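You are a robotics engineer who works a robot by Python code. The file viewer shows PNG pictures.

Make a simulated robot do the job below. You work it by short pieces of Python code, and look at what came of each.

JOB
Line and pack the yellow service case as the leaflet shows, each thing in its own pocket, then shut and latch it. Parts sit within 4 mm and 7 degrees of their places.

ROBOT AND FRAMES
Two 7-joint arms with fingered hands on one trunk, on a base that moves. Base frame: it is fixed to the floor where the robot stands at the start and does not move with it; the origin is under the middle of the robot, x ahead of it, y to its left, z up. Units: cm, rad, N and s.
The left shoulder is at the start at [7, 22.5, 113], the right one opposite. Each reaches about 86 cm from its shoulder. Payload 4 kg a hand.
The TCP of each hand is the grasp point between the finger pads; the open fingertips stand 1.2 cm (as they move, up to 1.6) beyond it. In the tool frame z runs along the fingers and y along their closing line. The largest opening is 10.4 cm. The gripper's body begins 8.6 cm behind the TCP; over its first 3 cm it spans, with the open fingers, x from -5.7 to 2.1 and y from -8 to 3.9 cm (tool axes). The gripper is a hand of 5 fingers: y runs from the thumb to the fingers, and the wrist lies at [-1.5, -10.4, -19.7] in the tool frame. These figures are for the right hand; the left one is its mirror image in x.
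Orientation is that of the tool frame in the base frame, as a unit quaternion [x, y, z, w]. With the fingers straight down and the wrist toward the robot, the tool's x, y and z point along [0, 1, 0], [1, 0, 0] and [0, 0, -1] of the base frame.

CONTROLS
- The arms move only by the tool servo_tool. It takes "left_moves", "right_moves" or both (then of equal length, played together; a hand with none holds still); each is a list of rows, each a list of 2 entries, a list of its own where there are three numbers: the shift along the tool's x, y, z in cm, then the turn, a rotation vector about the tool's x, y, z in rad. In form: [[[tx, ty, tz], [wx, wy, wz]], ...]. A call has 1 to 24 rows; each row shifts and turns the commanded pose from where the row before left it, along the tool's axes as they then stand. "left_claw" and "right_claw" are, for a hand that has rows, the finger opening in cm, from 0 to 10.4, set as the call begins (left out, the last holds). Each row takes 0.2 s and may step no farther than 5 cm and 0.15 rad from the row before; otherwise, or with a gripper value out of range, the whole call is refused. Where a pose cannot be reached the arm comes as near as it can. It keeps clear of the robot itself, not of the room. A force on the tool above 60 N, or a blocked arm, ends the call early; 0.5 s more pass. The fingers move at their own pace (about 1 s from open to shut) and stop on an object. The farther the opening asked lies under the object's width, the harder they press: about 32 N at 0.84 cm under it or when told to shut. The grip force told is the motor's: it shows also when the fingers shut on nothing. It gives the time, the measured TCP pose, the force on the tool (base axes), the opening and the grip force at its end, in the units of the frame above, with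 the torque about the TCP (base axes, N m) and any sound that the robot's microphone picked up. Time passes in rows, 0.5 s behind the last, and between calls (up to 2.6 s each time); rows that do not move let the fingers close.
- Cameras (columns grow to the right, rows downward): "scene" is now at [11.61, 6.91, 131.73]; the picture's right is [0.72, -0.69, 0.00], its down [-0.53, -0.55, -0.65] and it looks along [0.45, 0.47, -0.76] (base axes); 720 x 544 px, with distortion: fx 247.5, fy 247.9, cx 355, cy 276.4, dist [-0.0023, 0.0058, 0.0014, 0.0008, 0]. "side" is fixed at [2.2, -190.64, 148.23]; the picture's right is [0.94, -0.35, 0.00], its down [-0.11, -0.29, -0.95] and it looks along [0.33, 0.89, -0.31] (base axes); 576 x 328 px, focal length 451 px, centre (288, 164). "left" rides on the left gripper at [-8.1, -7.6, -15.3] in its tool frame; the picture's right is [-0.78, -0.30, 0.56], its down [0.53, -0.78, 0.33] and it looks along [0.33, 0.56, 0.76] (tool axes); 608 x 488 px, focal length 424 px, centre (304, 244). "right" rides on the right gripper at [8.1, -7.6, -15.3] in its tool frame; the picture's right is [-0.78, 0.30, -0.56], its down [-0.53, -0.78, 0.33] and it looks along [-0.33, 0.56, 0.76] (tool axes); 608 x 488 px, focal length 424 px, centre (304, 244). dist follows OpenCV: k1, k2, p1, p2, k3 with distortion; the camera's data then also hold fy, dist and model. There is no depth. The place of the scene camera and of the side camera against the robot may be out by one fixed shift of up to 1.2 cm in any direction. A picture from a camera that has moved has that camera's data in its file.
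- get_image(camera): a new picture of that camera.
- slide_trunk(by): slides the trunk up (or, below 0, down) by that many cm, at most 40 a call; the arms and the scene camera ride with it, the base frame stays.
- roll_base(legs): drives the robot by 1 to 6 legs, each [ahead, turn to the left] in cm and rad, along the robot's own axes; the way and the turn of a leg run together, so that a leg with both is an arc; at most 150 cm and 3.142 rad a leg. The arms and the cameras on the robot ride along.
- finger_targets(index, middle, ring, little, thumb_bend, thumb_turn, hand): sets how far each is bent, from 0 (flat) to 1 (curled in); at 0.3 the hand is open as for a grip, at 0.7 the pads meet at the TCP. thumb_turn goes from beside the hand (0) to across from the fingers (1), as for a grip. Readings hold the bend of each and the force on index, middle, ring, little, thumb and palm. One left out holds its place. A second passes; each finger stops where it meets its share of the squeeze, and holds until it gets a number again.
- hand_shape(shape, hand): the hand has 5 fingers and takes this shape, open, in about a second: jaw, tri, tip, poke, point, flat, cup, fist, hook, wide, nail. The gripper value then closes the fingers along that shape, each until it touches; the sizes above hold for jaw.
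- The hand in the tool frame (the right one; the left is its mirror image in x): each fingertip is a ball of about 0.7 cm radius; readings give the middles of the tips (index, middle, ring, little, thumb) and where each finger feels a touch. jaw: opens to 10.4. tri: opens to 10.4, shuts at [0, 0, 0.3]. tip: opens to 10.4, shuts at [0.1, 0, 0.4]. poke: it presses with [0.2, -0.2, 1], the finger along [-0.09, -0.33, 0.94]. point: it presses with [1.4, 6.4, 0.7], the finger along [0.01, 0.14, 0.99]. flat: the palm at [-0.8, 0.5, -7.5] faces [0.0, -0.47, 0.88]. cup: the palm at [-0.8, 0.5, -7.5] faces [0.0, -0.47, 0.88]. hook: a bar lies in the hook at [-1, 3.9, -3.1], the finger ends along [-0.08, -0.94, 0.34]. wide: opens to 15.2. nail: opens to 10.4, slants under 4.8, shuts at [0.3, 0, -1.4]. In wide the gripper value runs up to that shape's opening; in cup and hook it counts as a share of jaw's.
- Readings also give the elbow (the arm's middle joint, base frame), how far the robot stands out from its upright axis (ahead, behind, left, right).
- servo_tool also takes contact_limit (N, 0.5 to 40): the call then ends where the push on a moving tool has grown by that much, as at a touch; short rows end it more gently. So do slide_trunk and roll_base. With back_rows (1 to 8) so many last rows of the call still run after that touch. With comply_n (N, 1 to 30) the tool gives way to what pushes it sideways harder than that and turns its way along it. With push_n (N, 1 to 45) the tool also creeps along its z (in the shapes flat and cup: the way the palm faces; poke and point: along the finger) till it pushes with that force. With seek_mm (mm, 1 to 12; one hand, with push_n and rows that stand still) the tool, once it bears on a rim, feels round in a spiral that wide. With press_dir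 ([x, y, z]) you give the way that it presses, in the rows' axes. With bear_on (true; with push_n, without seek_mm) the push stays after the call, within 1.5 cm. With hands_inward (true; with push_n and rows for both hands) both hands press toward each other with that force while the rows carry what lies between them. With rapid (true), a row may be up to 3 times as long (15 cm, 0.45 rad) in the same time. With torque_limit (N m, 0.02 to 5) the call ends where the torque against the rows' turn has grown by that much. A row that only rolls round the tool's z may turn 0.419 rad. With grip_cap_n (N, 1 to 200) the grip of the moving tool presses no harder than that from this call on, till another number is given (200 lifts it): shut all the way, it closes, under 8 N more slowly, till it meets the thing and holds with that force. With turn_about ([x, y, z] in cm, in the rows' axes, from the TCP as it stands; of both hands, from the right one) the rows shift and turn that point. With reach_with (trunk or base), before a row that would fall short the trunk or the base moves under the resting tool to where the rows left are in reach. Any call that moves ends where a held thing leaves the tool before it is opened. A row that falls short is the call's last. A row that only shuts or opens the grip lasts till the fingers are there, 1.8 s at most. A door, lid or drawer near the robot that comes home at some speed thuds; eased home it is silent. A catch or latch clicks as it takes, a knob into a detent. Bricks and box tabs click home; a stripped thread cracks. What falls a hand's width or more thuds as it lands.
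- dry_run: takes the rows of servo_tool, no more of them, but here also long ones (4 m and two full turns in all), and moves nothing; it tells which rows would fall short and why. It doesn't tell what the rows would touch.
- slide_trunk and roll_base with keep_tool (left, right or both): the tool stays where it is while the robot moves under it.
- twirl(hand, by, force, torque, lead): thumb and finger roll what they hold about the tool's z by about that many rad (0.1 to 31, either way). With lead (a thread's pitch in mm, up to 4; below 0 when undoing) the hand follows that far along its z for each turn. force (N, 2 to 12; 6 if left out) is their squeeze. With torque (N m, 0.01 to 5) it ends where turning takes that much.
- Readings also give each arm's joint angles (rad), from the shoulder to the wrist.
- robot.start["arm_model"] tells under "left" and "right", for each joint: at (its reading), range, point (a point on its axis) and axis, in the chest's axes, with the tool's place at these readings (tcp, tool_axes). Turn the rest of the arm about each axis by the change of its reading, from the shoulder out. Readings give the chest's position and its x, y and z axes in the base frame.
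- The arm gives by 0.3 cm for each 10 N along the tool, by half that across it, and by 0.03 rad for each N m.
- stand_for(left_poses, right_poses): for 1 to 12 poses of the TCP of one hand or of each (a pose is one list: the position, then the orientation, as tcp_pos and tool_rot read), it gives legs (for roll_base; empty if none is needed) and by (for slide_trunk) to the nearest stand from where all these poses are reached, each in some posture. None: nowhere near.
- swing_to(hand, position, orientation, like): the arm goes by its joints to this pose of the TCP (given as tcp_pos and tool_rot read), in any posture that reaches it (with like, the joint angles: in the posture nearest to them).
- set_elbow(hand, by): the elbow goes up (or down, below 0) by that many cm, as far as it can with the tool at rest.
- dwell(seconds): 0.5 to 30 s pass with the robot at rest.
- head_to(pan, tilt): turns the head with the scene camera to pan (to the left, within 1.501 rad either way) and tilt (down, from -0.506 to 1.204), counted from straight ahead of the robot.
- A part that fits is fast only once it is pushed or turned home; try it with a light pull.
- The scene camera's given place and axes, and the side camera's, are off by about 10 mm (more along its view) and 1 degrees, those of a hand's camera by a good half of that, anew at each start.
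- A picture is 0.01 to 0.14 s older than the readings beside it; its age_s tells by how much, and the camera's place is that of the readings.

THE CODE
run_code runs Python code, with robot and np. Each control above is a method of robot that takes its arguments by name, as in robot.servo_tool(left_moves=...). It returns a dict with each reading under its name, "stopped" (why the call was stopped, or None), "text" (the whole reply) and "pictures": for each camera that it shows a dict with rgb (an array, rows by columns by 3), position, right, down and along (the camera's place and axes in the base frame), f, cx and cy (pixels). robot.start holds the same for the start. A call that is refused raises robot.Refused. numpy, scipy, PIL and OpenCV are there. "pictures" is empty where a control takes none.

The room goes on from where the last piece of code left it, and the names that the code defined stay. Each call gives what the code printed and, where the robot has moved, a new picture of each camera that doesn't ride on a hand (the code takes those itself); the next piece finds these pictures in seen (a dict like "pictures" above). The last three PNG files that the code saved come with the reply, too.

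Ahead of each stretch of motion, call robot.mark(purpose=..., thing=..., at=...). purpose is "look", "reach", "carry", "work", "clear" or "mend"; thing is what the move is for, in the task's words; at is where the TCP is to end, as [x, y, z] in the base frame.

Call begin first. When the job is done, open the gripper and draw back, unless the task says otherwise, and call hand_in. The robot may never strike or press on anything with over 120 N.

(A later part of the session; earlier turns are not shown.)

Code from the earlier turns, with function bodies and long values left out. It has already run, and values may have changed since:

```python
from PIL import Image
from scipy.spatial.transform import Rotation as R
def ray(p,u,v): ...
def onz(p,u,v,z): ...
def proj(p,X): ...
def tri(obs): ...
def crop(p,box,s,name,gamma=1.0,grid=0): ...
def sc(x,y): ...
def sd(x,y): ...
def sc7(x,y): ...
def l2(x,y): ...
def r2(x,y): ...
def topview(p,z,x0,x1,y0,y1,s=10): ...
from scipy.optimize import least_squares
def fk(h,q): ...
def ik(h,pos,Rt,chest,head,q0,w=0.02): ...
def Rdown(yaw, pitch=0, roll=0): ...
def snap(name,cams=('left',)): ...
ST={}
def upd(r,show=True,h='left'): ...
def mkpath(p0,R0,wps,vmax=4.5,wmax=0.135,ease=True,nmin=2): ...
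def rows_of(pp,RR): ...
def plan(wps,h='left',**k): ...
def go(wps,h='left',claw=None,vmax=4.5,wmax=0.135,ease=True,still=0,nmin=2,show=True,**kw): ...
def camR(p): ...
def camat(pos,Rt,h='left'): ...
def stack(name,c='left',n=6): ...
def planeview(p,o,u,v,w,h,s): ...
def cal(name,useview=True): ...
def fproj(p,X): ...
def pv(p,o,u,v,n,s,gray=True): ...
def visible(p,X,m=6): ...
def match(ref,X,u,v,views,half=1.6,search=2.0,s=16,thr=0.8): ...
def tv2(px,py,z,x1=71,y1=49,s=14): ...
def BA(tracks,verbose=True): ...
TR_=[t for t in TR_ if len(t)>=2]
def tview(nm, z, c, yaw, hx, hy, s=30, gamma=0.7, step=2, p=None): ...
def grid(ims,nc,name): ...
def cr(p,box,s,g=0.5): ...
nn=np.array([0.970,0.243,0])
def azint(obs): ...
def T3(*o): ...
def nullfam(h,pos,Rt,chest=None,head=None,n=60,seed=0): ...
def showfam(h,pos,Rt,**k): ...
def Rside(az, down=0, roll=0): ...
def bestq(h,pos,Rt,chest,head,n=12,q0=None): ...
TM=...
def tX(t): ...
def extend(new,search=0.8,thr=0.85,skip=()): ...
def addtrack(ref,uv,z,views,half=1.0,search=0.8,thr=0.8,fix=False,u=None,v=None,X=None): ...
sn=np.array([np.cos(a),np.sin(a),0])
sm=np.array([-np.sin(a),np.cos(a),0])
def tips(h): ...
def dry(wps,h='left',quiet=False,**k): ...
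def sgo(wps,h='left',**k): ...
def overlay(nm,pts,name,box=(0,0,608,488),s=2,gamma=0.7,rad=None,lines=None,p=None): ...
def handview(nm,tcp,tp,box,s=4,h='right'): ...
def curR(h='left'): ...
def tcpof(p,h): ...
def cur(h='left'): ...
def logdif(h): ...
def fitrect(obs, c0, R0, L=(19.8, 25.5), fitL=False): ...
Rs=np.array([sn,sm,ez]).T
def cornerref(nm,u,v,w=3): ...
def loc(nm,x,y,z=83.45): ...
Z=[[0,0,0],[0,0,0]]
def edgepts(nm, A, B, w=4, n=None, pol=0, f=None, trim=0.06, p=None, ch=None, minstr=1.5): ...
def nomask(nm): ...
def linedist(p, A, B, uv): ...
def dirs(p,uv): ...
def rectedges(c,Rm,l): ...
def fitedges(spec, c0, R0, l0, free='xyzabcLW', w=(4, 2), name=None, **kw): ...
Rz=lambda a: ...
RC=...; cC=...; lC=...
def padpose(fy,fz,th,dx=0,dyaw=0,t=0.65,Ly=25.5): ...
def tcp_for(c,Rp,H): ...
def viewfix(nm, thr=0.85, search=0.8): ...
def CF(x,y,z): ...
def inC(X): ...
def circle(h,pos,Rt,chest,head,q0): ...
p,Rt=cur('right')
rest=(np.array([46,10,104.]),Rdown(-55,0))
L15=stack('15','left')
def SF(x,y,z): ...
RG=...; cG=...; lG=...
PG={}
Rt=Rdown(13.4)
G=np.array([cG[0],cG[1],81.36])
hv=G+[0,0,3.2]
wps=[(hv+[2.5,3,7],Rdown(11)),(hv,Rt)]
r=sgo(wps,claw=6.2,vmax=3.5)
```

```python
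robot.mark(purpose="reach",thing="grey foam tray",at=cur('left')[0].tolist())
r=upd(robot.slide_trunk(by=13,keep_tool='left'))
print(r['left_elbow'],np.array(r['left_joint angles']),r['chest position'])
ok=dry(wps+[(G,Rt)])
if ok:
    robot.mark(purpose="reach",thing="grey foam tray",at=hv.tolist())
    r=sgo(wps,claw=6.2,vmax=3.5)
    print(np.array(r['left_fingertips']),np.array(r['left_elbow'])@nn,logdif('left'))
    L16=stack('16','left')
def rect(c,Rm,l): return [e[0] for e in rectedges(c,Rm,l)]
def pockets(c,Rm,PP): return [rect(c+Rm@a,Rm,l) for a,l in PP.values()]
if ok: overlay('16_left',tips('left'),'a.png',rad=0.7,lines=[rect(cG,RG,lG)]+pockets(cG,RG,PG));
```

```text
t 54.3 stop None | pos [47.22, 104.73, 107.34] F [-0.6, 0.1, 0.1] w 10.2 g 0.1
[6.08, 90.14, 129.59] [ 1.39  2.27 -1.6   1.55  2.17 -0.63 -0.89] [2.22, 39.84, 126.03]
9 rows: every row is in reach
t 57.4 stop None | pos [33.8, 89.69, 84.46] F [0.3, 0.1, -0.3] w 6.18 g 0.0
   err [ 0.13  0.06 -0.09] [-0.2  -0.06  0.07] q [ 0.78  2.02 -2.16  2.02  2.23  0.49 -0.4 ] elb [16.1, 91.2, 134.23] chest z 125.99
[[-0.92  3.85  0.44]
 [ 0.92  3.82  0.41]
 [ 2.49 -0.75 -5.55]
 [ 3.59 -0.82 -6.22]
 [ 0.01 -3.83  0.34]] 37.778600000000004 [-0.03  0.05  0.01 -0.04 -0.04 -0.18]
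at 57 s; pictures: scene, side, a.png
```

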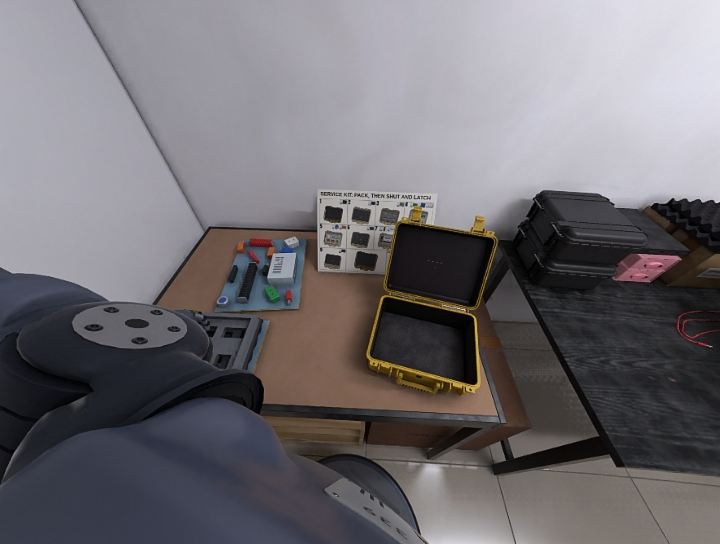

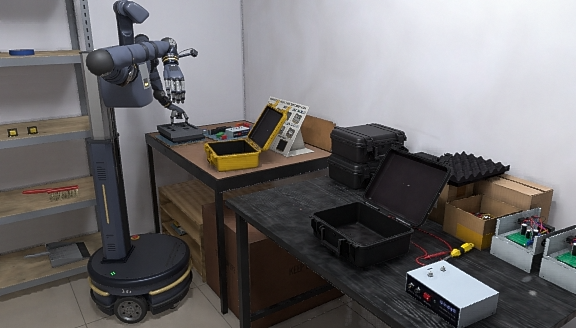

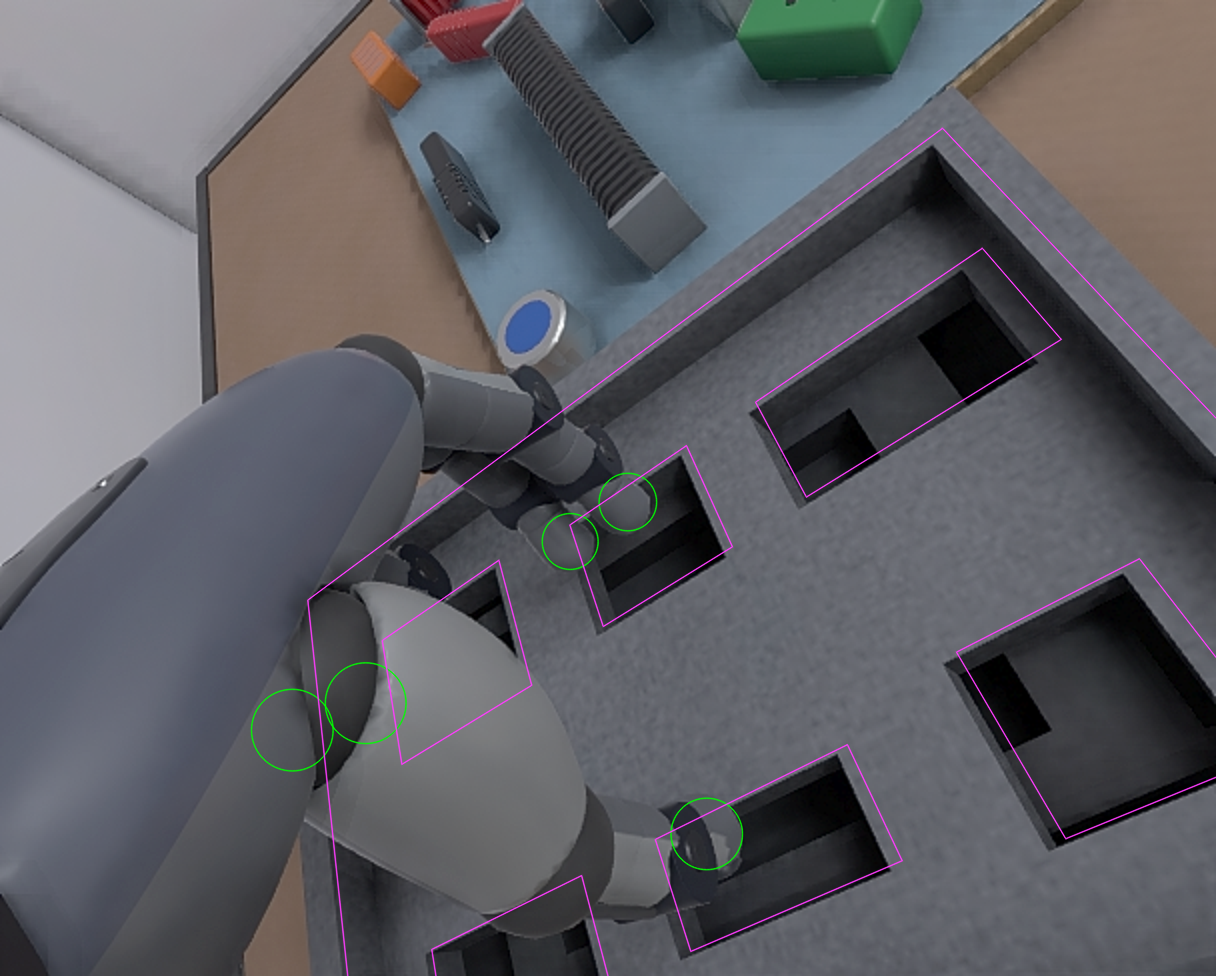

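```python
for t,m in zip(TR_,TM): m.pop('X',None)
def multi(spec,c0,R0,rects,free='xyzc',w=(8,3,1.5),extra=None,verbose=True,**kw):
    # rects: {name:(offset,size)} in the body frame; spec {view:{name:[edges]}}; extra: list of (names, axis 0-2 | 'L' | 'W')
    idx=['xyzabc'.index(k) for k in free];extra=extra or []
    def mk(v):
        x=np.zeros(6);x[idx]=v[:len(idx)];rs={n:[np.array(a,float),np.array(l,float)] for n,(a,l) in rects.items()}
        for (ns,ax),d in zip(extra,v[len(idx):]):
            for n in ns:
                if ax in('L','W'): rs[n][1]['LW'.index(ax)]+=d
                else: rs[n][0][ax]+=d
        return c0+x[:3],R.from_rotvec(x[3:]).as_matrix()@R0,rs
    v=np.zeros(len(idx)+len(extra))
    E=lambda c,Rm,rs:{n:rectedges(c+Rm@a,Rm,l) for n,(a,l) in rs.items()}
    for wi in w:
        Es=E(*mk(v));dat=[]
        for nm,sp in spec.items():
            p=cal(nm)
            for n,es in sp.items():
                for e in es:
                    k=dict(trim=0.15,n=5,f=None);k.update(kw)
                    if isinstance(e,tuple): e,k2=e;k.update(k2)
                    uv=edgepts(nm,*Es[n][e],w=wi if p['cam']!='scene' else min(wi,1.5),**k)
                    if len(uv): dat.append((nm,p,n,e,dirs(p,uv)))
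        def f(v):
            Es=E(*mk(v));return np.concatenate([linedist(p,*Es[n][e],d) for nm,p,n,e,d in dat]+[v*0.1])
        v=least_squares(f,v,loss='cauchy',f_scale=0.4).x
    c,Rm,rs=mk(v);Es=E(c,Rm,rs)
    if verbose:
        print('centre',c,'ypr',R.from_matrix(Rm).as_euler('ZXY',degrees=True),'extra',v[len(idx):])
        print('   ',' '.join('%s/%s%d:%.1f'%(nm[:4],n[:3],e,np.median(linedist(p,*Es[n][e],d))) for nm,p,n,e,d in dat))
    return c,Rm,rs
GM=dict(PG);GM['rim']=(np.zeros(3),lG);GM['out']=(np.zeros(3),np.array([19.73,25.5]))
l2p=lambda x,y:(x/2-.25,y/2-.25)
cs={'green':[((1,1),750,412),((1,-1),963,270),((-1,-1),1038,363),((-1,1),805,505)],'or2':[((1,-1),840,755),((-1,-1),892,868),((-1,1),682,958)],'round':[((1,1),945,663),((1,-1),1125,575),((-1,1),1052,848)],'blue':[((1,-1),682,456),((-1,1),600,633)],'rim':[((1,-1),933,147)],'out':[((1,-1),950,87)]}
for n,L_ in cs.items():
    for s,x,y in L_:
        a,l=GM[n];Xp=cG+RG@(a+[s[0]*l[0]/2,s[1]*l[1]/2,0]);Xo=onz(cal('16_left'),*l2p(x,y),Xp[2])
        Xt,e=tri([(cal('16_left'),*l2p(x,y)),(cal('14_scene'),*fproj(cal('14_scene'),Xp)[0])])
        print(n,s,RG.T@(Xo-Xp),'tri',RG.T@(Xt-Xp),e)
```

```text
green (1, 1) [-0.18  0.25  0.  ] tri [ 0.37  0.38 -0.64] [0.08, 0.08]
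green (1, -1) [-0.23  0.62  0.  ] tri [ 0.6   0.48 -1.  ] [0.1, 0.1]
green (-1, -1) [-0.21  0.65  0.  ] tri [ 0.48  0.49 -0.98] [0.14, 0.14]
green (-1, 1) [-0.18  0.12  0.  ] tri [ 0.04  0.14 -0.23] [0.09, 0.09]
or2 (1, -1) [-0.14  0.24  0.  ] tri [ 0.01  0.22 -0.2 ] [0.13, 0.13]
or2 (-1, -1) [-0.06  0.25  0.  ] tri [ 0.04  0.23 -0.21] [0.11, 0.11]
or2 (-1, 1) [-0.06  0.25  0.  ] tri [-0.02  0.14 -0.01] [0.11, 0.11]
round (1, 1) [-0.1   0.31  0.  ] tri [ 0.12  0.3  -0.41] [0.12, 0.12]
round (1, -1) [-0.16  0.38  0.  ] tri [ 0.1   0.28 -0.45] [0.15, 0.15]
round (-1, 1) [-0.06  0.29  0.  ] tri [ 0.04  0.25 -0.27] [0.12, 0.12]
blue (1, -1) [-0.23  0.23  0.  ] tri [ 0.44  0.49 -0.78] [0.1, 0.1]
blue (-1, 1) [-0.14  0.15  0.  ] tri [ 0.14  0.31 -0.36] [0.09, 0.09]
rim (1, -1) [-0.33  0.42  0.  ] tri [ 0.4   0.29 -0.65] [0.1, 0.1]
out (1, -1) [-0.31  0.4   0.  ] tri [ 0.37  0.24 -0.58] [0.08, 0.08]
at 57 s; pictures: none, as the robot has not moved
```

```python
extend(['15_left','15_scene','14_scene'],thr=0.85)
ALLv=['14_scene','15_scene']
for n in('green','or2','round','blue'):
    a,l=GM[n]
    for s in((1,1),(1,-1),(-1,-1),(-1,1)):
        Xp=cG+RG@(a+[s[0]*l[0]/2-0.15,s[1]*l[1]/2+0.25,0])
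        if (n,s) in[('blue',(1,1)),('or2',(1,1)),('round',(-1,-1)),('green',(1,-1)),('green',(-1,-1))]: continue
        addtrack('16_left',None,None,['14_scene'],half=0.7,search=0.6,X=Xp,thr=0.8)
addtrack('15_left',(407,229),77.9,['16_left','5_left','7_left'],half=1.2,thr=0.7)
addtrack('16_left',(264,163),78.3,['11_right','14_scene','15_scene','5_scene'],half=1.5,thr=0.75)
TR_.append({'16_left':np.array(l2p(197,177)),'15_left':np.array(l2p(588,595))});TM.append(dict(fix=False))
TR_.append({'16_left':np.array(l2p(487,242)),'15_left':np.array(l2p(1102,589))});TM.append(dict(fix=False))
X=BA(TR_)
c,Rm,rs=multi({'16_left':{'green':[0,1,2,3],'or2':[1,2],'round':[0,3,2],'blue':[1,2],'rim':[1],'out':[1]}},cG+RG@[-0.15,0.25,0],RG,GM,free='xyzc',w=(5,3))
c,Rm,rs=multi({'14_scene':{n:[0,2,3] for n in GM if n!='out'}},cG,RG,GM,free='xyzc')
```

```text
added 112
None ['16_left', '14_scene'] (array([41.01, 87.42, 80.72]), [0.11, 0.11])
None ['16_left', '14_scene'] (array([37.58, 86.51, 81.02]), [0.11, 0.11])
None ['16_left', '14_scene'] (array([31.52, 86.79, 81.13]), [0.13, 0.13])
None ['16_left', '14_scene'] (array([29.09, 86.12, 81.38]), [0.13, 0.13])
None no match
None ['16_left', '14_scene'] (array([32.94, 84.03, 81.17]), [0.16, 0.16])
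None ['16_left', '14_scene'] (array([33.85, 80.24, 81.04]), [0.12, 0.12])
None ['16_left', '14_scene'] (array([29.11, 83.07, 81.31]), [0.16, 0.16])
None ['16_left', '14_scene'] (array([40.48, 89.69, 80.73]), [0.05, 0.05])
None ['16_left', '14_scene'] (array([36.96, 88.73, 81.  ]), [0.11, 0.11])
None ['16_left', '14_scene'] (array([36.06, 93.1 , 80.74]), [0.13, 0.13])
(407, 229) ['15_left', '16_left', '5_left', '7_left'] (array([ 77.06, 107.17,  78.01]), [0.38, 0.06, 0.17, 0.18])
(264, 163) ['16_left', '11_right', '14_scene', '15_scene', '5_scene'] (array([50.6 , 96.56, 78.23]), [0.23, 0.17, 0.09, 0.09, 0.09])
scene [-0.03  1.05 -1.13] [ 0.91  0.3  -0.46] +- [0.1  0.14 0.13] [0.11 0.09 0.1 ]
side [-0.03 -0.04  0.23] [0.26 0.03 0.27] +- [1.16 1.16 1.49] [0.31 0.31 0.92]
left [-0.52 -0.33 -0.1 ] [-0.01 -0.55 -0.05] +- [0.09 0.09 0.12] [0.1  0.1  0.08]
right [0.35 0.03 0.92] [0.22 0.37 0.1 ] +- [0.11 0.11 0.11] [0.14 0.1  0.08]
   0_left 45 med 0.07 [-0.    0.01  0.  ] [0.02 0.05 0.01]
   0_right 4 med 0.18 [-0.05  0.01 -0.  ] [-0.03 -0.06 -0.01]
   0_scene 45 med 0.09 [ 0.01  0.04 -0.03] [-0.01 -0.02  0.  ]
   0_side 3 med 1.27 [-0. -0.  0.] [0.01 0.   0.01]
   11_right 1 med 0.06 [ 0.   -0.02 -0.  ] [0.02 0.   0.01]
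   14_scene 66 med 0.08 [ 0.   -0.   -0.04] [-0.03 -0.01 -0.02]
   15_left 5 med 0.31 [ 0.01 -0.01  0.01] [-0.02  0.03 -0.01]
   15_scene 56 med 0.07 [ 0.05 -0.03  0.04] [ 0.01 -0.    0.04]
   16_left 14 med 0.03 [-0.01 -0.06  0.02] [ 0.04 -0.02 -0.02]
   1_scene 45 med 0.13 [-0.12  0.07 -0.04] [-0.01 -0.01 -0.03]
   2_scene 25 med 0.10 [ 0.   -0.01  0.05] [0.06 0.04 0.01]
   3_left 42 med 0.06 [-0.    0.04 -0.07] [-0.02 -0.03  0.02]
   3_right 9 med 0.12 [ 0.    0.01 -0.03] [ 0.03 -0.03 -0.04]
   4_left 45 med 0.09 [0.   0.02 0.03] [ 0.   -0.03  0.01]
   4_scene 51 med 0.08 [ 0.04 -0.03  0.06] [0.02 0.02 0.01]
   5_left 23 med 0.07 [-0.  0. -0.] [ 0.    0.01 -0.01]
   5_right 22 med 0.18 [-0.   -0.06  0.04] [ 0.06  0.04 -0.02]
   5_scene 36 med 0.12 [ 0.02 -0.01  0.01] [0.   0.01 0.  ]
   6_right 7 med 0.21 [ 0.02  0.01 -0.01] [-0.02  0.07  0.05]
   7_left 6 med 0.16 [-0.01  0.    0.01] [-0.02 -0.02  0.  ]
   7_right 7 med 0.26 [0.02 0.06 0.01] [-0.05 -0.02  0.01]
   7_scene 24 med 0.16 [-0.01 -0.01 -0.05] [-0.01 -0.01 -0.03]
centre [33.59 89.85 83.08] ypr [13.4  0.   0. ] extra []
    16_l/gre0:-0.4 16_l/gre1:1.9 16_l/gre2:-0.4 16_l/gre3:-0.1 16_l/or21:-0.2 16_l/or22:-0.2 16_l/rou0:-0.5 16_l/rou3:-0.9 16_l/rou2:-0.1 16_l/blu1:-0.5 16_l/blu2:0.1 16_l/rim1:0.3 16_l/out1:-1.5
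centre [33.5  89.58 83.3 ] ypr [13.38  0.    0.  ] extra []
    14_s/whi0:0.0 14_s/whi2:-0.0 14_s/whi3:-0.0 14_s/blu0:0.0 14_s/blu2:-0.0 14_s/blu3:0.0 14_s/gre0:-0.0 14_s/gre2:-0.0 14_s/gre3:0.0 14_s/or10:-0.0 14_s/or12:0.0 14_s/or13:-0.0 14_s/or20:-0.0 14_s/or22:0.0 14_s/or23:-0.0 14_s/rou0:-0.0 14_s/rou2:0.0 14_s/rou3:0.0 14_s/rim0:-0.0 14_s/rim2:-0.0 14_s/rim3:-0.0
at 57 s; pictures: none, as the robot has not moved
```

```python
cG2,RG2,_=multi({'16_left':{'green':[0,2,3],'or2':[1,2],'round':[0,3,2],'blue':[1,2],'rim':[1]}},cG+RG@[-0.05,0.2,0],RG,GM,free='xyzc',w=(5,3))
Rt=Rdown(13.4);G=np.array([cG2[0],cG2[1],cG2[2]-1.48-0.2])
robot.mark(purpose="reach",thing="grey foam tray",at=G.tolist())
r=sgo([(G+[0,0,1.6],Rt),(G,Rt)],vmax=0.6,contact_limit=4)
print(r['left_finger forces'])
L17=stack('17','left')
a=overlay('17_left',tips('left'),None,s=1,rad=0.7,lines=[rect(cG2,RG2,lG)]+pockets(cG2,RG2,PG))
if r['stopped'] is None and max(r['left_finger forces'])<1.5:
    r=upd(robot.servo_tool(left_moves=[Z]*2,left_claw=0,grip_cap_n=18))
    print(r['left_finger forces'],np.array(r['left_fingertips']),r.get('left_touch'))
    L18=stack('18','left');crop(L18,(0,0,608,488),2,'b.png',0.7)
Image.fromarray(a).save('a.png')
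```

```text
centre [33.59 89.85 83.07] ypr [13.4  0.   0. ] extra []
    16_l/gre0:-0.4 16_l/gre2:-0.3 16_l/gre3:-0.1 16_l/or21:-0.2 16_l/or22:-0.2 16_l/rou0:-0.5 16_l/rou3:-0.9 16_l/rou2:-0.1 16_l/blu1:-0.5 16_l/blu2:0.1 16_l/rim1:0.2
t 59.2 stop None | pos [33.57, 89.75, 81.44] F [-0.3, -0.8, -0.9] w 6.18 g 0.0
   err [ 0.06 -0.19  0.09] [0.19 0.04 0.1 ] q [ 0.8   1.91 -2.24  1.95  2.22  0.57 -0.35] elb [18.28, 91.42, 131.74] chest z 125.99
[0.1, 0.0, 0.1, 0.0, 0.1, 0.0]
t 60.7 stop None | pos [33.57, 89.76, 81.45] F [-0.1, -0.4, -0.9] w 4.75 g 18.1
[8.6, 9.1, 0.0, 0.0, 17.8, 0.1] [[-0.88  3.08  0.41]
 [ 0.95  3.17  0.39]
 [ 2.48 -0.75 -6.2 ]
 [ 3.63 -0.7  -6.68]
 [ 0.07 -3.28  0.28]] [[-0.86, 2.65, 0.37], [0.94, 2.77, 0.43], None, None, [0.05, -2.74, 0.28]]
at 61 s; pictures: scene, side, b.png, a.png
```

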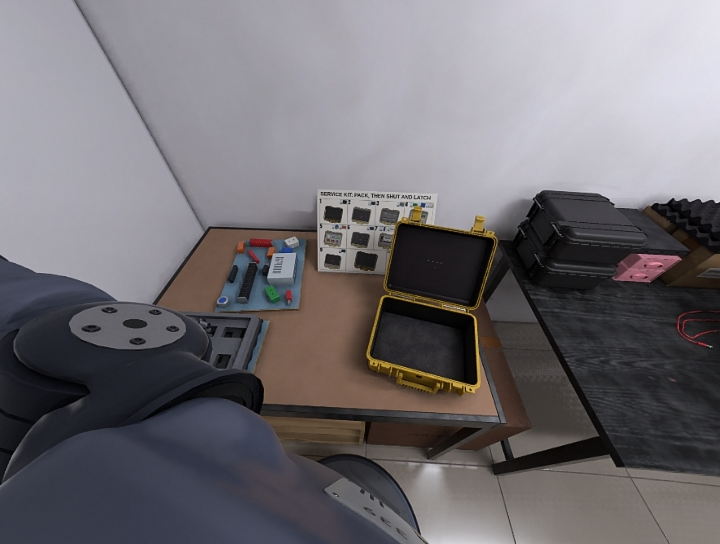

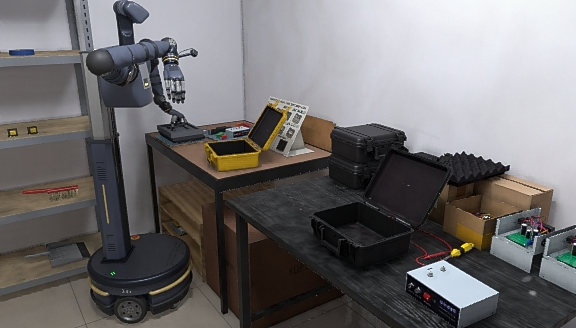

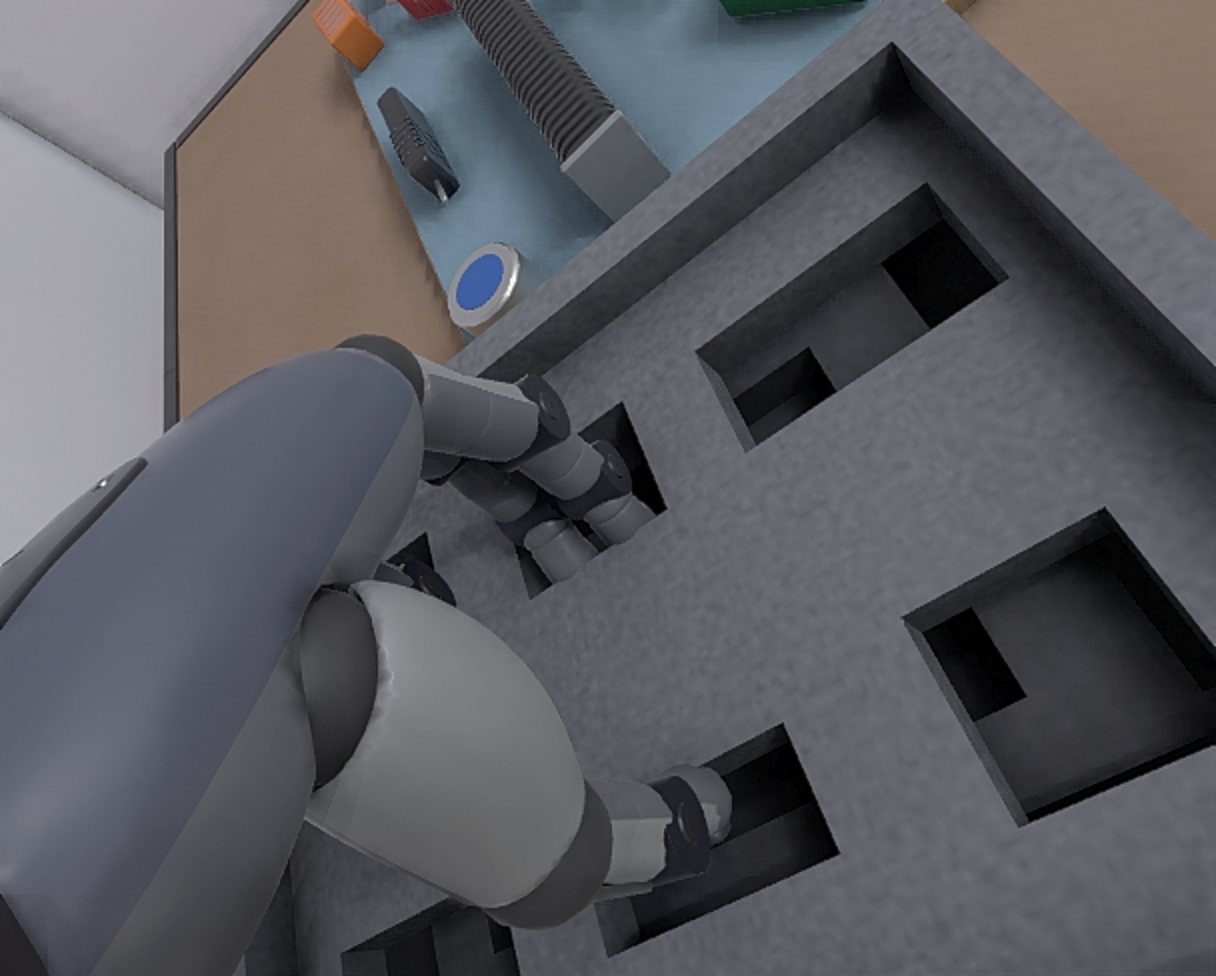

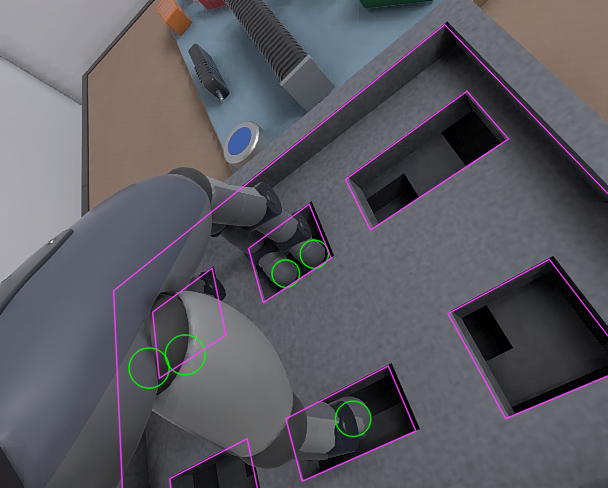

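```python
p,Rt=cur('left')
cG3,RG3,rs=multi({'18_left':{'green':[0,1,2,3],'or2':[1,2],'round':[0,3,2],'blue':[1,2],'rim':[0,1]}},cG2,RG2,GM,free='xyzabc',w=(4,2),extra=[(['green'],'W'),(['green'],1)])
GM['green']=tuple(rs['green']);PG['green']=GM['green'];print(GM['green'])
H=(Rt.T@(cG3-p),Rt.T@RG3)
hov=tcp_for(CF(0,0,83.44+1.0+2.95),RC,H);print(hov[0])
for w2 in[(44,74,88.5),(46,84,88),(38,72,88)]:
    wps=[(p+[0,0,3],Rt),(np.array(w2,float),Rdown(8)),(hov[0]+[-1.5,9,2.5],hov[1]),hov]
    print(w2,dry(wps,vmax=4))
```

```text
centre [33.63 89.91 83.08] ypr [13.72  0.18 -0.65] extra [-0.26 -0.11]
    18_l/gre0:-0.1 18_l/gre1:0.0 18_l/gre2:-0.2 18_l/gre3:-0.0 18_l/or22:-0.1 18_l/rou0:-1.1 18_l/rou2:-0.0 18_l/blu2:0.0 18_l/rim0:-0.0 18_l/rim1:-0.0
(array([ 4.49, -7.68, -1.48]), array([3.22, 6.26]))
[53.11 30.95 85.8 ]
22 rows: left hand would fall short: row 10, 11, 12, 13, 14, 15, 16, 17, 18, 19, 20, 21, 22 (row 10: joint 2, 5 at its end (1 is at the shoulder); short by 1.9 cm and 0.0 rad; another posture of the arm reaches the last pose; with reach_with the robot looks for a place from which the rows are in reach)
(44, 74, 88.5) False
24 rows: left hand would fall short: row 13, 14, 15, 16, 17, 18, 19, 20, 21, 22, 23, 24 (row 13: joint 2, 5 at its end (1 is at the shoulder); short by 3.5 cm and 0.0 rad; another posture of the arm reaches the last pose; with reach_with the robot looks for a place from which the rows are in reach)
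(46, 84, 88) False
21 rows: left hand would fall short: row 9, 10, 11, 12, 13, 14, 15, 16, 17, 18, 19, 20, 21 (row 9: joint 1, 4, 5 at its end (1 is at the shoulder); short by 1.3 cm and 0.0 rad; another posture of the arm reaches the last pose; with reach_with the robot looks for a place from which the rows are in reach)
(38, 72, 88) False
at 61 s; pictures: scene, side
```

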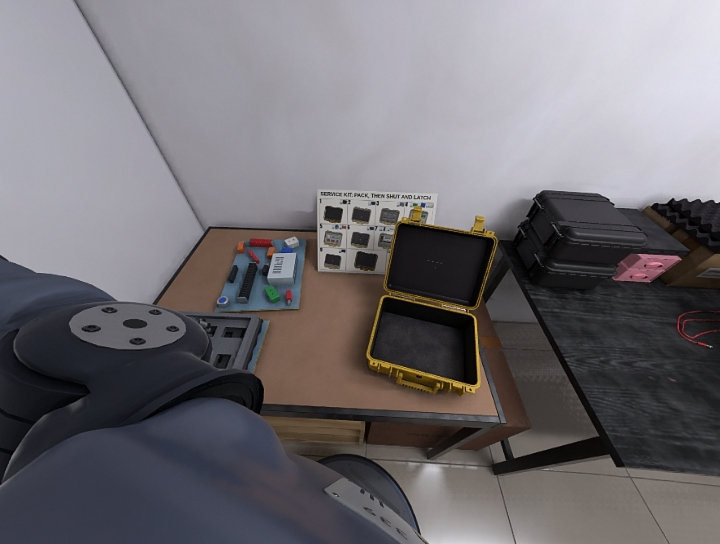

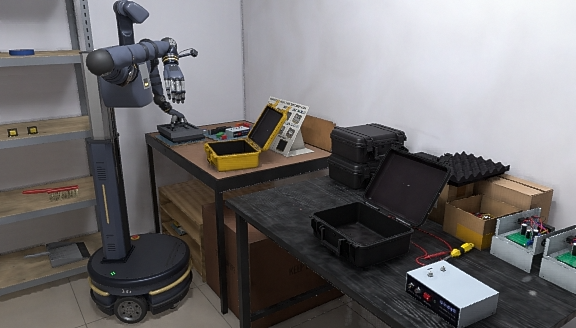

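```python
def chest():
    return np.array(ST['chest position']),np.arctan2(ST['chest axes'][0][1],ST['chest axes'][0][0])
def fkw(h,q):
    ch,hd=chest();Rc=R.from_euler('z',hd).as_matrix();a,b,pt=fk(h,q);return Rc@a+ch,Rc@b,pt@Rc.T+ch
def simswing(h,q0,q1,pts,n=11):
    for s in np.linspace(0,1,n):
        a,b,pt=fkw(h,q0+(q1-q0)*s);Xs=np.array(pts)@b.T+a
        print('%.1f'%s,a,'tilt %.0f'%np.degrees(np.arccos(-b[2,2])),'lowest',Xs[Xs[:,2].argmin()],'xmax %.0f'%Xs[:,0].max(),'elbow n %.0f'%(pt[3]@nn),pt[3])
TP=[H[0]+H[1]@np.array([sx*9.87,sy*12.75,dz]) for sx in(-1,1) for sy in(-1,1) for dz in(0,-2.9)]
q0=np.array(ST['left_joint angles']);ch,hd=chest()
up=(p+[3,-1,8],Rt)
qa,e,_=ik('left',*up,ch,hd,q0);print(qa,e,dry([(p+[0,0,3],Rt),up]))
for tp,yw in [((53,40,92),0.6),((53,72,92),0),((56,78,90),-5)]:
    qb,e,mg,pt=bestq('left',tp,Rdown(yw),ch,hd,q0=np.array([1,1,-1.5,1.7,0.8,-1.2,1.2]));print(tp,qb,e,mg)
    simswing('left',qa,qb,TP,8)
```

```text
2 rows: every row is in reach
[ 0.59  2.12 -1.88  2.12  2.41  0.42 -0.5 ] 3.980233316448298e-05 True
(53, 40, 92) [ 1.47  0.72 -1.96  2.12  0.62 -1.43  1.95] 0.0001053839768495504 0.39700075766574017
0.0 [36.66 88.66 89.49] tilt 0 lowest [30.09 74.2  88.03] xmax 49 elbow n 38 [ 16.35  89.51 138.63]
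0.1 [37.71 74.14 85.57] tilt 24 lowest [45.73 86.18 77.83] xmax 49 elbow n 41 [ 19.52  91.12 132.78]
0.3 [36.08 62.97 84.59] tilt 41 lowest [43.93 71.35 72.87] xmax 46 elbow n 45 [ 23.75  91.05 127.56]
0.4 [34.21 56.06 84.31] tilt 50 lowest [41.2  62.86 71.11] xmax 43 elbow n 50 [ 28.73  89.34 123.46]
0.6 [34.54 52.28 83.78] tilt 49 lowest [41.76 60.06 71.27] xmax 44 elbow n 54 [ 34.03  86.15 120.83]
0.7 [38.39 49.51 83.7 ] tilt 40 lowest [47.24 59.41 74.05] xmax 49 elbow n 58 [ 39.15  81.7  119.84]
0.9 [45.3  45.77 85.84] tilt 23 lowest [55.51 57.51 80.66] xmax 57 elbow n 61 [ 43.59  76.25 120.52]
code49:9: RuntimeWarning: invalid value encountered in arccos
  print('%.1f'%s,a,'tilt %.0f'%np.degrees(np.arccos(-b[2,2])),'lowest',Xs[Xs[:,2].argmin()],'xmax %.0f'%Xs[:,0].max(),'elbow n %.0f'%(pt[3]@nn),pt[3])
1.0 [53. 40. 92.] tilt nan lowest [43.01 52.87 90.57] xmax 63 elbow n 63 [ 46.89  70.13 122.68]
(53, 72, 92) [ 0.94  1.76 -1.55  2.17  0.54 -0.69  1.33] 0.00016619255916540252 0.3450837404621909
0.0 [36.66 88.66 89.49] tilt 0 lowest [30.09 74.2  88.03] xmax 49 elbow n 38 [ 16.35  89.51 138.63]
0.1 [38.9  81.65 89.04] tilt 11 lowest [47.38 95.1  84.99] xmax 50 elbow n 38 [ 16.98  90.13 136.96]
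0.3 [39.64 76.28 88.92] tilt 19 lowest [49.38 87.98 82.82] xmax 50 elbow n 39 [ 17.74  90.62 135.34]
0.4 [39.97 72.91 88.75] tilt 22 lowest [50.34 83.38 81.55] xmax 51 elbow n 40 [ 18.62  90.98 133.78]
0.6 [40.95 71.37 88.51] tilt 22 lowest [51.58 81.54 81.26] xmax 52 elbow n 41 [ 19.62  91.2  132.29]
0.7 [43.35 71.15 88.54] tilt 18 lowest [54.1  81.9  82.37] xmax 55 elbow n 42 [ 20.72  91.3  130.9 ]
0.9 [47.45 71.58 89.47] tilt 11 lowest [58.07 83.42 85.44] xmax 59 elbow n 43 [ 21.92  91.27 129.62]
1.0 [53. 72. 92.] tilt nan lowest [43.14 84.97 90.57] xmax 63 elbow n 45 [ 23.2   91.12 128.46]
(56, 78, 90) [ 0.79  1.75 -1.46  1.91  0.74 -0.4   1.04] 4.446307691403949e-06 0.5984948242910682
0.0 [36.66 88.66 89.49] tilt 0 lowest [30.09 74.2  88.03] xmax 49 elbow n 38 [ 16.35  89.51 138.63]
0.1 [39.8  84.23 89.16] tilt 7 lowest [28.59 95.74 86.13] xmax 51 elbow n 39 [ 17.23  90.06 137.15]
0.3 [41.91 80.67 88.92] tilt 12 lowest [51.71 93.16 84.79] xmax 52 elbow n 40 [ 18.18  90.49 135.68]
0.4 [43.6  78.27 88.64] tilt 14 lowest [54.33 89.69 83.78] xmax 55 elbow n 41 [ 19.19  90.81 134.25]
0.6 [45.49 77.03 88.35] tilt 14 lowest [56.74 87.89 83.38] xmax 57 elbow n 42 [ 20.25  91.01 132.85]
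0.7 [48.05 76.79 88.25] tilt 11 lowest [59.53 87.65 83.85] xmax 60 elbow n 43 [ 21.37  91.1  131.51]
0.9 [51.55 77.22 88.68] tilt 7 lowest [62.97 88.58 85.56] xmax 63 elbow n 44 [ 22.54  91.08 130.21]
1.0 [56. 78. 90.] tilt nan lowest [47.31 91.78 88.57] xmax 67 elbow n 45 [ 23.74  90.95 128.98]
at 61 s; pictures: scene, side
```

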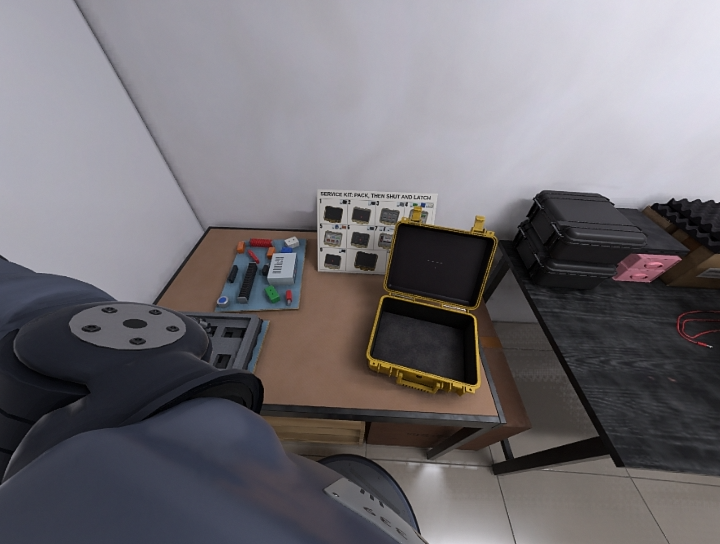

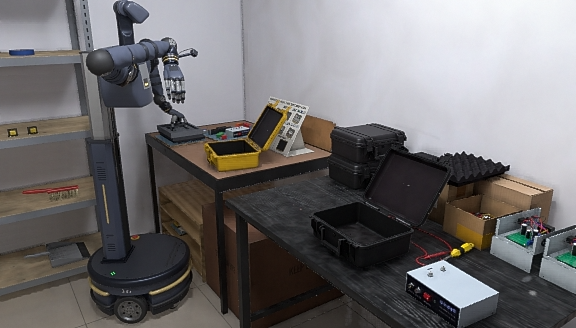

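```python
def dryok(wps,h='left',**k):
    rows=plan(wps,h,**k)
    if len(rows)>24: return None,len(rows)
    t=robot.dry_run(**{h+'_moves':rows})['text']; return 'every row is in reach' in t,(len(rows),t.split('\n')[0][-260:-150] if 'short' in t else '')
st0=cur('left')
for v in[(50,90,90),(53,86,89),(47,84,89),(50,80,92),(44,88,92)]:
    for yw,pt_ in((5,0),(-12,0),(-25,0),(-5,-12)):
        wps=[(p+[0.5,0,3.5],Rt),(np.array(v,float),Rdown(yw,pt_)),(hov[0]+[-1,12,3],hov[1]),hov]
        rows=rows_of(*mkpath(*st0,wps,vmax=4.6))
        t=robot.dry_run(left_moves=rows[:24])['text']
        print(v,yw,pt_,len(rows),'OK' if 'every row is in reach' in t else t[t.find('('):][:40])
```

```text
(50, 90, 90) 5 0 24 (row 15: joint 2, 5 at its end (1 is at 
(50, 90, 90) -12 0 24 OK
(50, 90, 90) -25 0 25 OK
(50, 90, 90) -5 -12 24 OK
(53, 86, 89) 5 0 23 (row 14: joint 2, 5 at its end (1 is at 
(53, 86, 89) -12 0 23 OK
(53, 86, 89) -25 0 22 OK
(53, 86, 89) -5 -12 23 OK
(47, 84, 89) 5 0 20 (row 11: joint 2, 5 at its end (1 is at 
(47, 84, 89) -12 0 20 (row 12: joint 2, 5 at its end (1 is at 
(47, 84, 89) -25 0 21 OK
(47, 84, 89) -5 -12 20 (row 11: joint 2, 5 at its end (1 is at 
(50, 80, 92) 5 0 21 (row 11: joint 2, 5 at its end (1 is at 
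(50, 80, 92) -12 0 21 (row 12: joint 2, 5 at its end (1 is at 
(50, 80, 92) -25 0 19 OK
(50, 80, 92) -5 -12 21 (row 12: joint 2, 5 at its end (1 is at 
(44, 88, 92) 5 0 20 (row 11: joint 2, 5 at its end (1 is at 
(44, 88, 92) -12 0 21 OK
(44, 88, 92) -25 0 24 OK
(44, 88, 92) -5 -12 21 OK
at 61 s; pictures: scene, side
```

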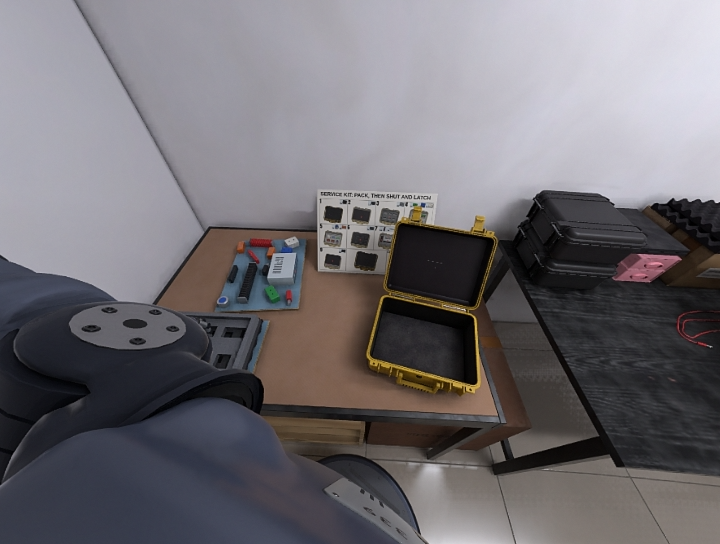

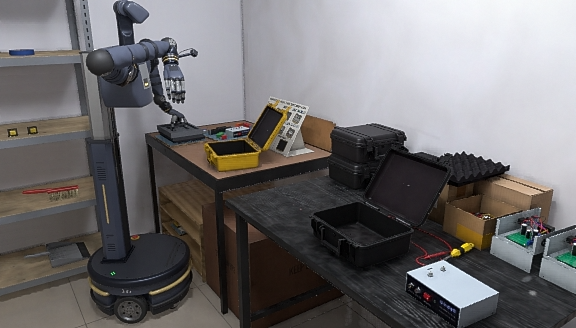

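```python
wps=[(p+[0.3,0,3.5],Rt),(np.array([51,85,90.]),Rdown(-25)),(hov[0]+[-1,12,3],hov[1]),hov]
robot.mark(purpose="carry",thing="grey foam tray",at=hov[0].tolist())
r=sgo(wps,vmax=4.6)
print(r['left_finger forces'],r['left_contact_force'])
L19=stack('19','left');S19=stack('19','scene')
p,Rt=cur('left');c,Rm=p+Rt@H[0],Rt@H[1]
overlay('19_left',None,'a.png',lines=[rect(c,Rm,lG),rect(c,Rm,(19.73,25.5)),rect(cC,RC,lC)]+pockets(c,Rm,PG));
```

```text
t 65.7 stop None | pos [53.01, 30.98, 85.96] F [0.8, 0.2, 0.6] w 4.62 g 18.4
   err [-0.2  -0.08  0.06] [-0.05 -0.03 -0.28] q [ 1.26  0.43 -1.86  1.8   0.56 -1.44  1.94] elb [47.42, 61.19, 116.21] chest z 126.0
[8.9, 8.9, 0.0, 0.0, 17.8, 0.0] [0.8, 0.2, 0.6]
at 66 s; pictures: scene, side, a.png
```

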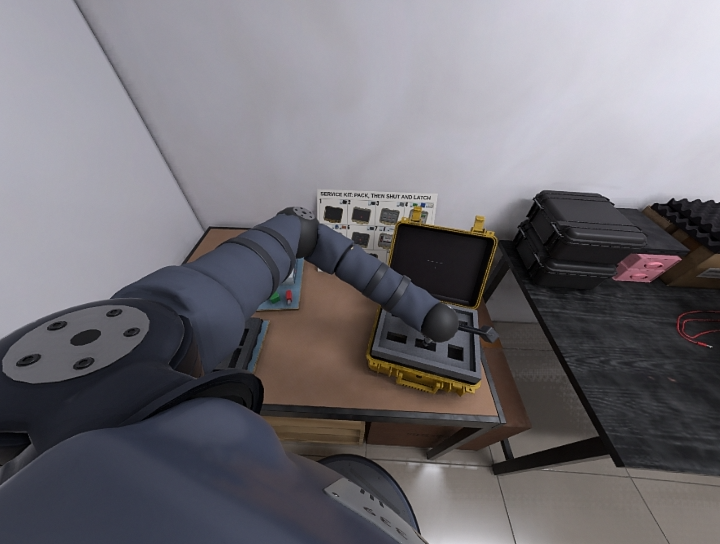

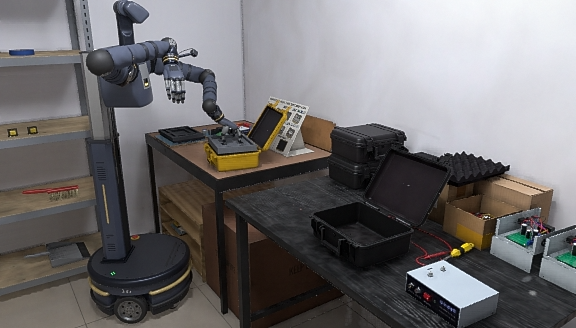

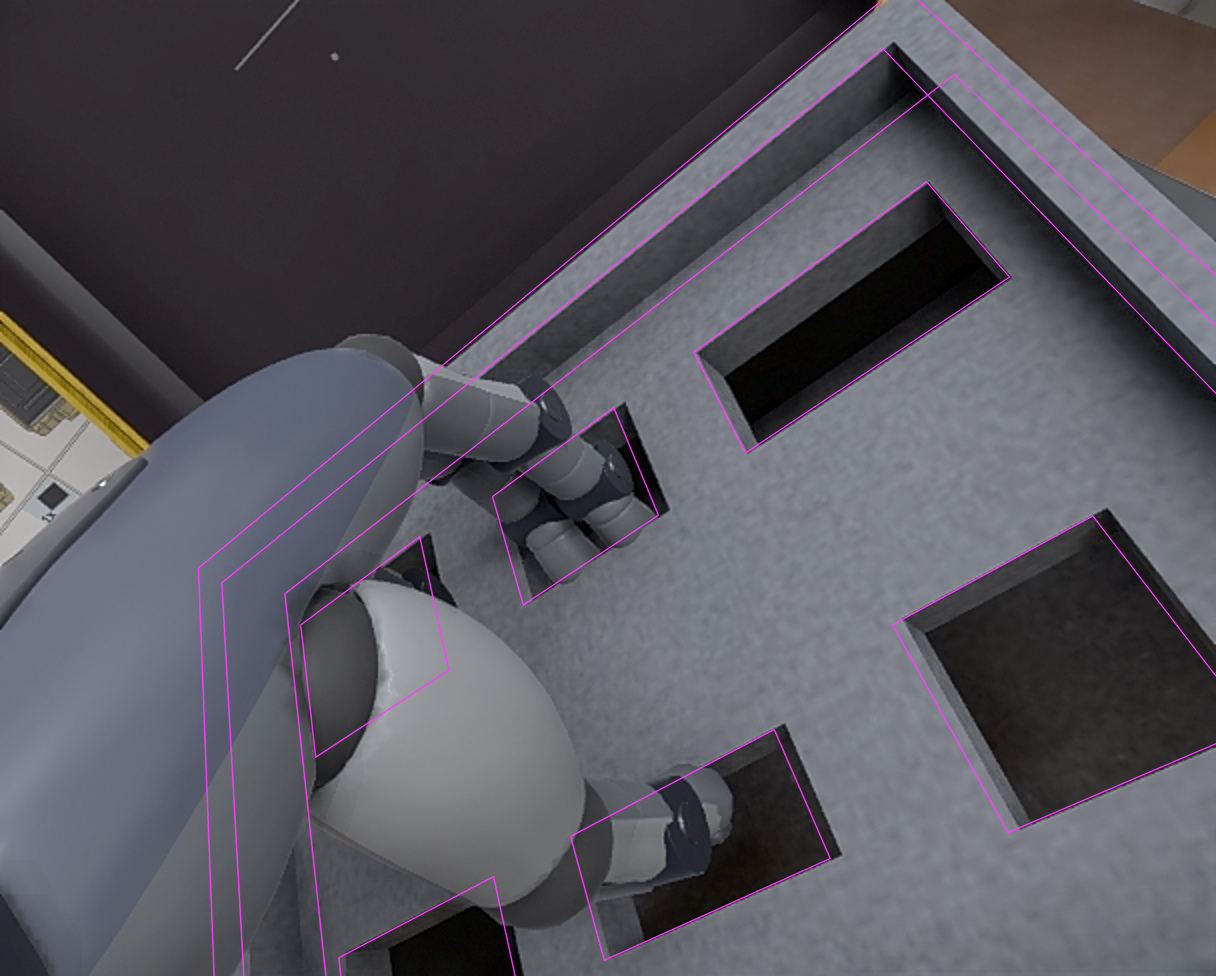

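```python
GM['green']=(np.array([4.49,-7.45,-1.48]),np.array([3.22,6.26]));PG['green']=GM['green']
sp={'19_left':{'green':[0,1,2,3],'or2':[0,1,2,3],'round':[0,3,2,1],'blue':[1,2],'rim':[0,1],'out':[0,1]}}
cG3,RG3,rs=multi(sp,c+Rm@[0,-0.26,0],Rm,GM,free='xyzabc',w=(2,1.5),extra=[(['rim','out'],2),(['out'],'L'),(['out'],'W'),(['rim'],'L'),(['rim'],'W')])
print(inC(cG3));print(rs['out'],rs['rim'])
viewfix('19_scene')
ims=[overlay('19_left',None,None,lines=[rect(cG3+RG3@a,RG3,l) for a,l in rs.values()])]
Image.fromarray(ims[0]).save('a.png')
overlay('19_scene',None,'b.png',box=(355,285,500,405),s=10,lines=[rect(cG3+RG3@a,RG3,l) for a,l in rs.values()]+[rect(cC,RC,lC)]);
```

```text
centre [52.94 30.88 87.41] ypr [ 0.26 -0.5   0.55] extra [ 0.03 -0.04  0.14  0.01 -0.01]
    19_l/gre0:-0.3 19_l/gre1:0.1 19_l/gre2:-0.3 19_l/gre3:-0.1 19_l/or20:-0.9 19_l/or21:-0.1 19_l/or22:-0.0 19_l/rou0:-0.8 19_l/rou3:-1.0 19_l/rou2:-0.1 19_l/rou1:-0.1 19_l/blu1:-0.7 19_l/blu2:-0.1 19_l/rim0:0.0 19_l/rim1:0.0 19_l/out0:0.0 19_l/out1:0.0
[-0.21 -0.32 87.41]
[array([0.  , 0.  , 0.03]), array([19.69, 25.64])] [array([0.  , 0.  , 0.03]), array([17.28, 23.23])]
19_scene 32 before [ 0.25 -0.02] fix [ 0.07 -0.13  0.09] [-0.06  0.02 -0.08] med 0.12
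at 66 s; pictures: a.png, b.png
```

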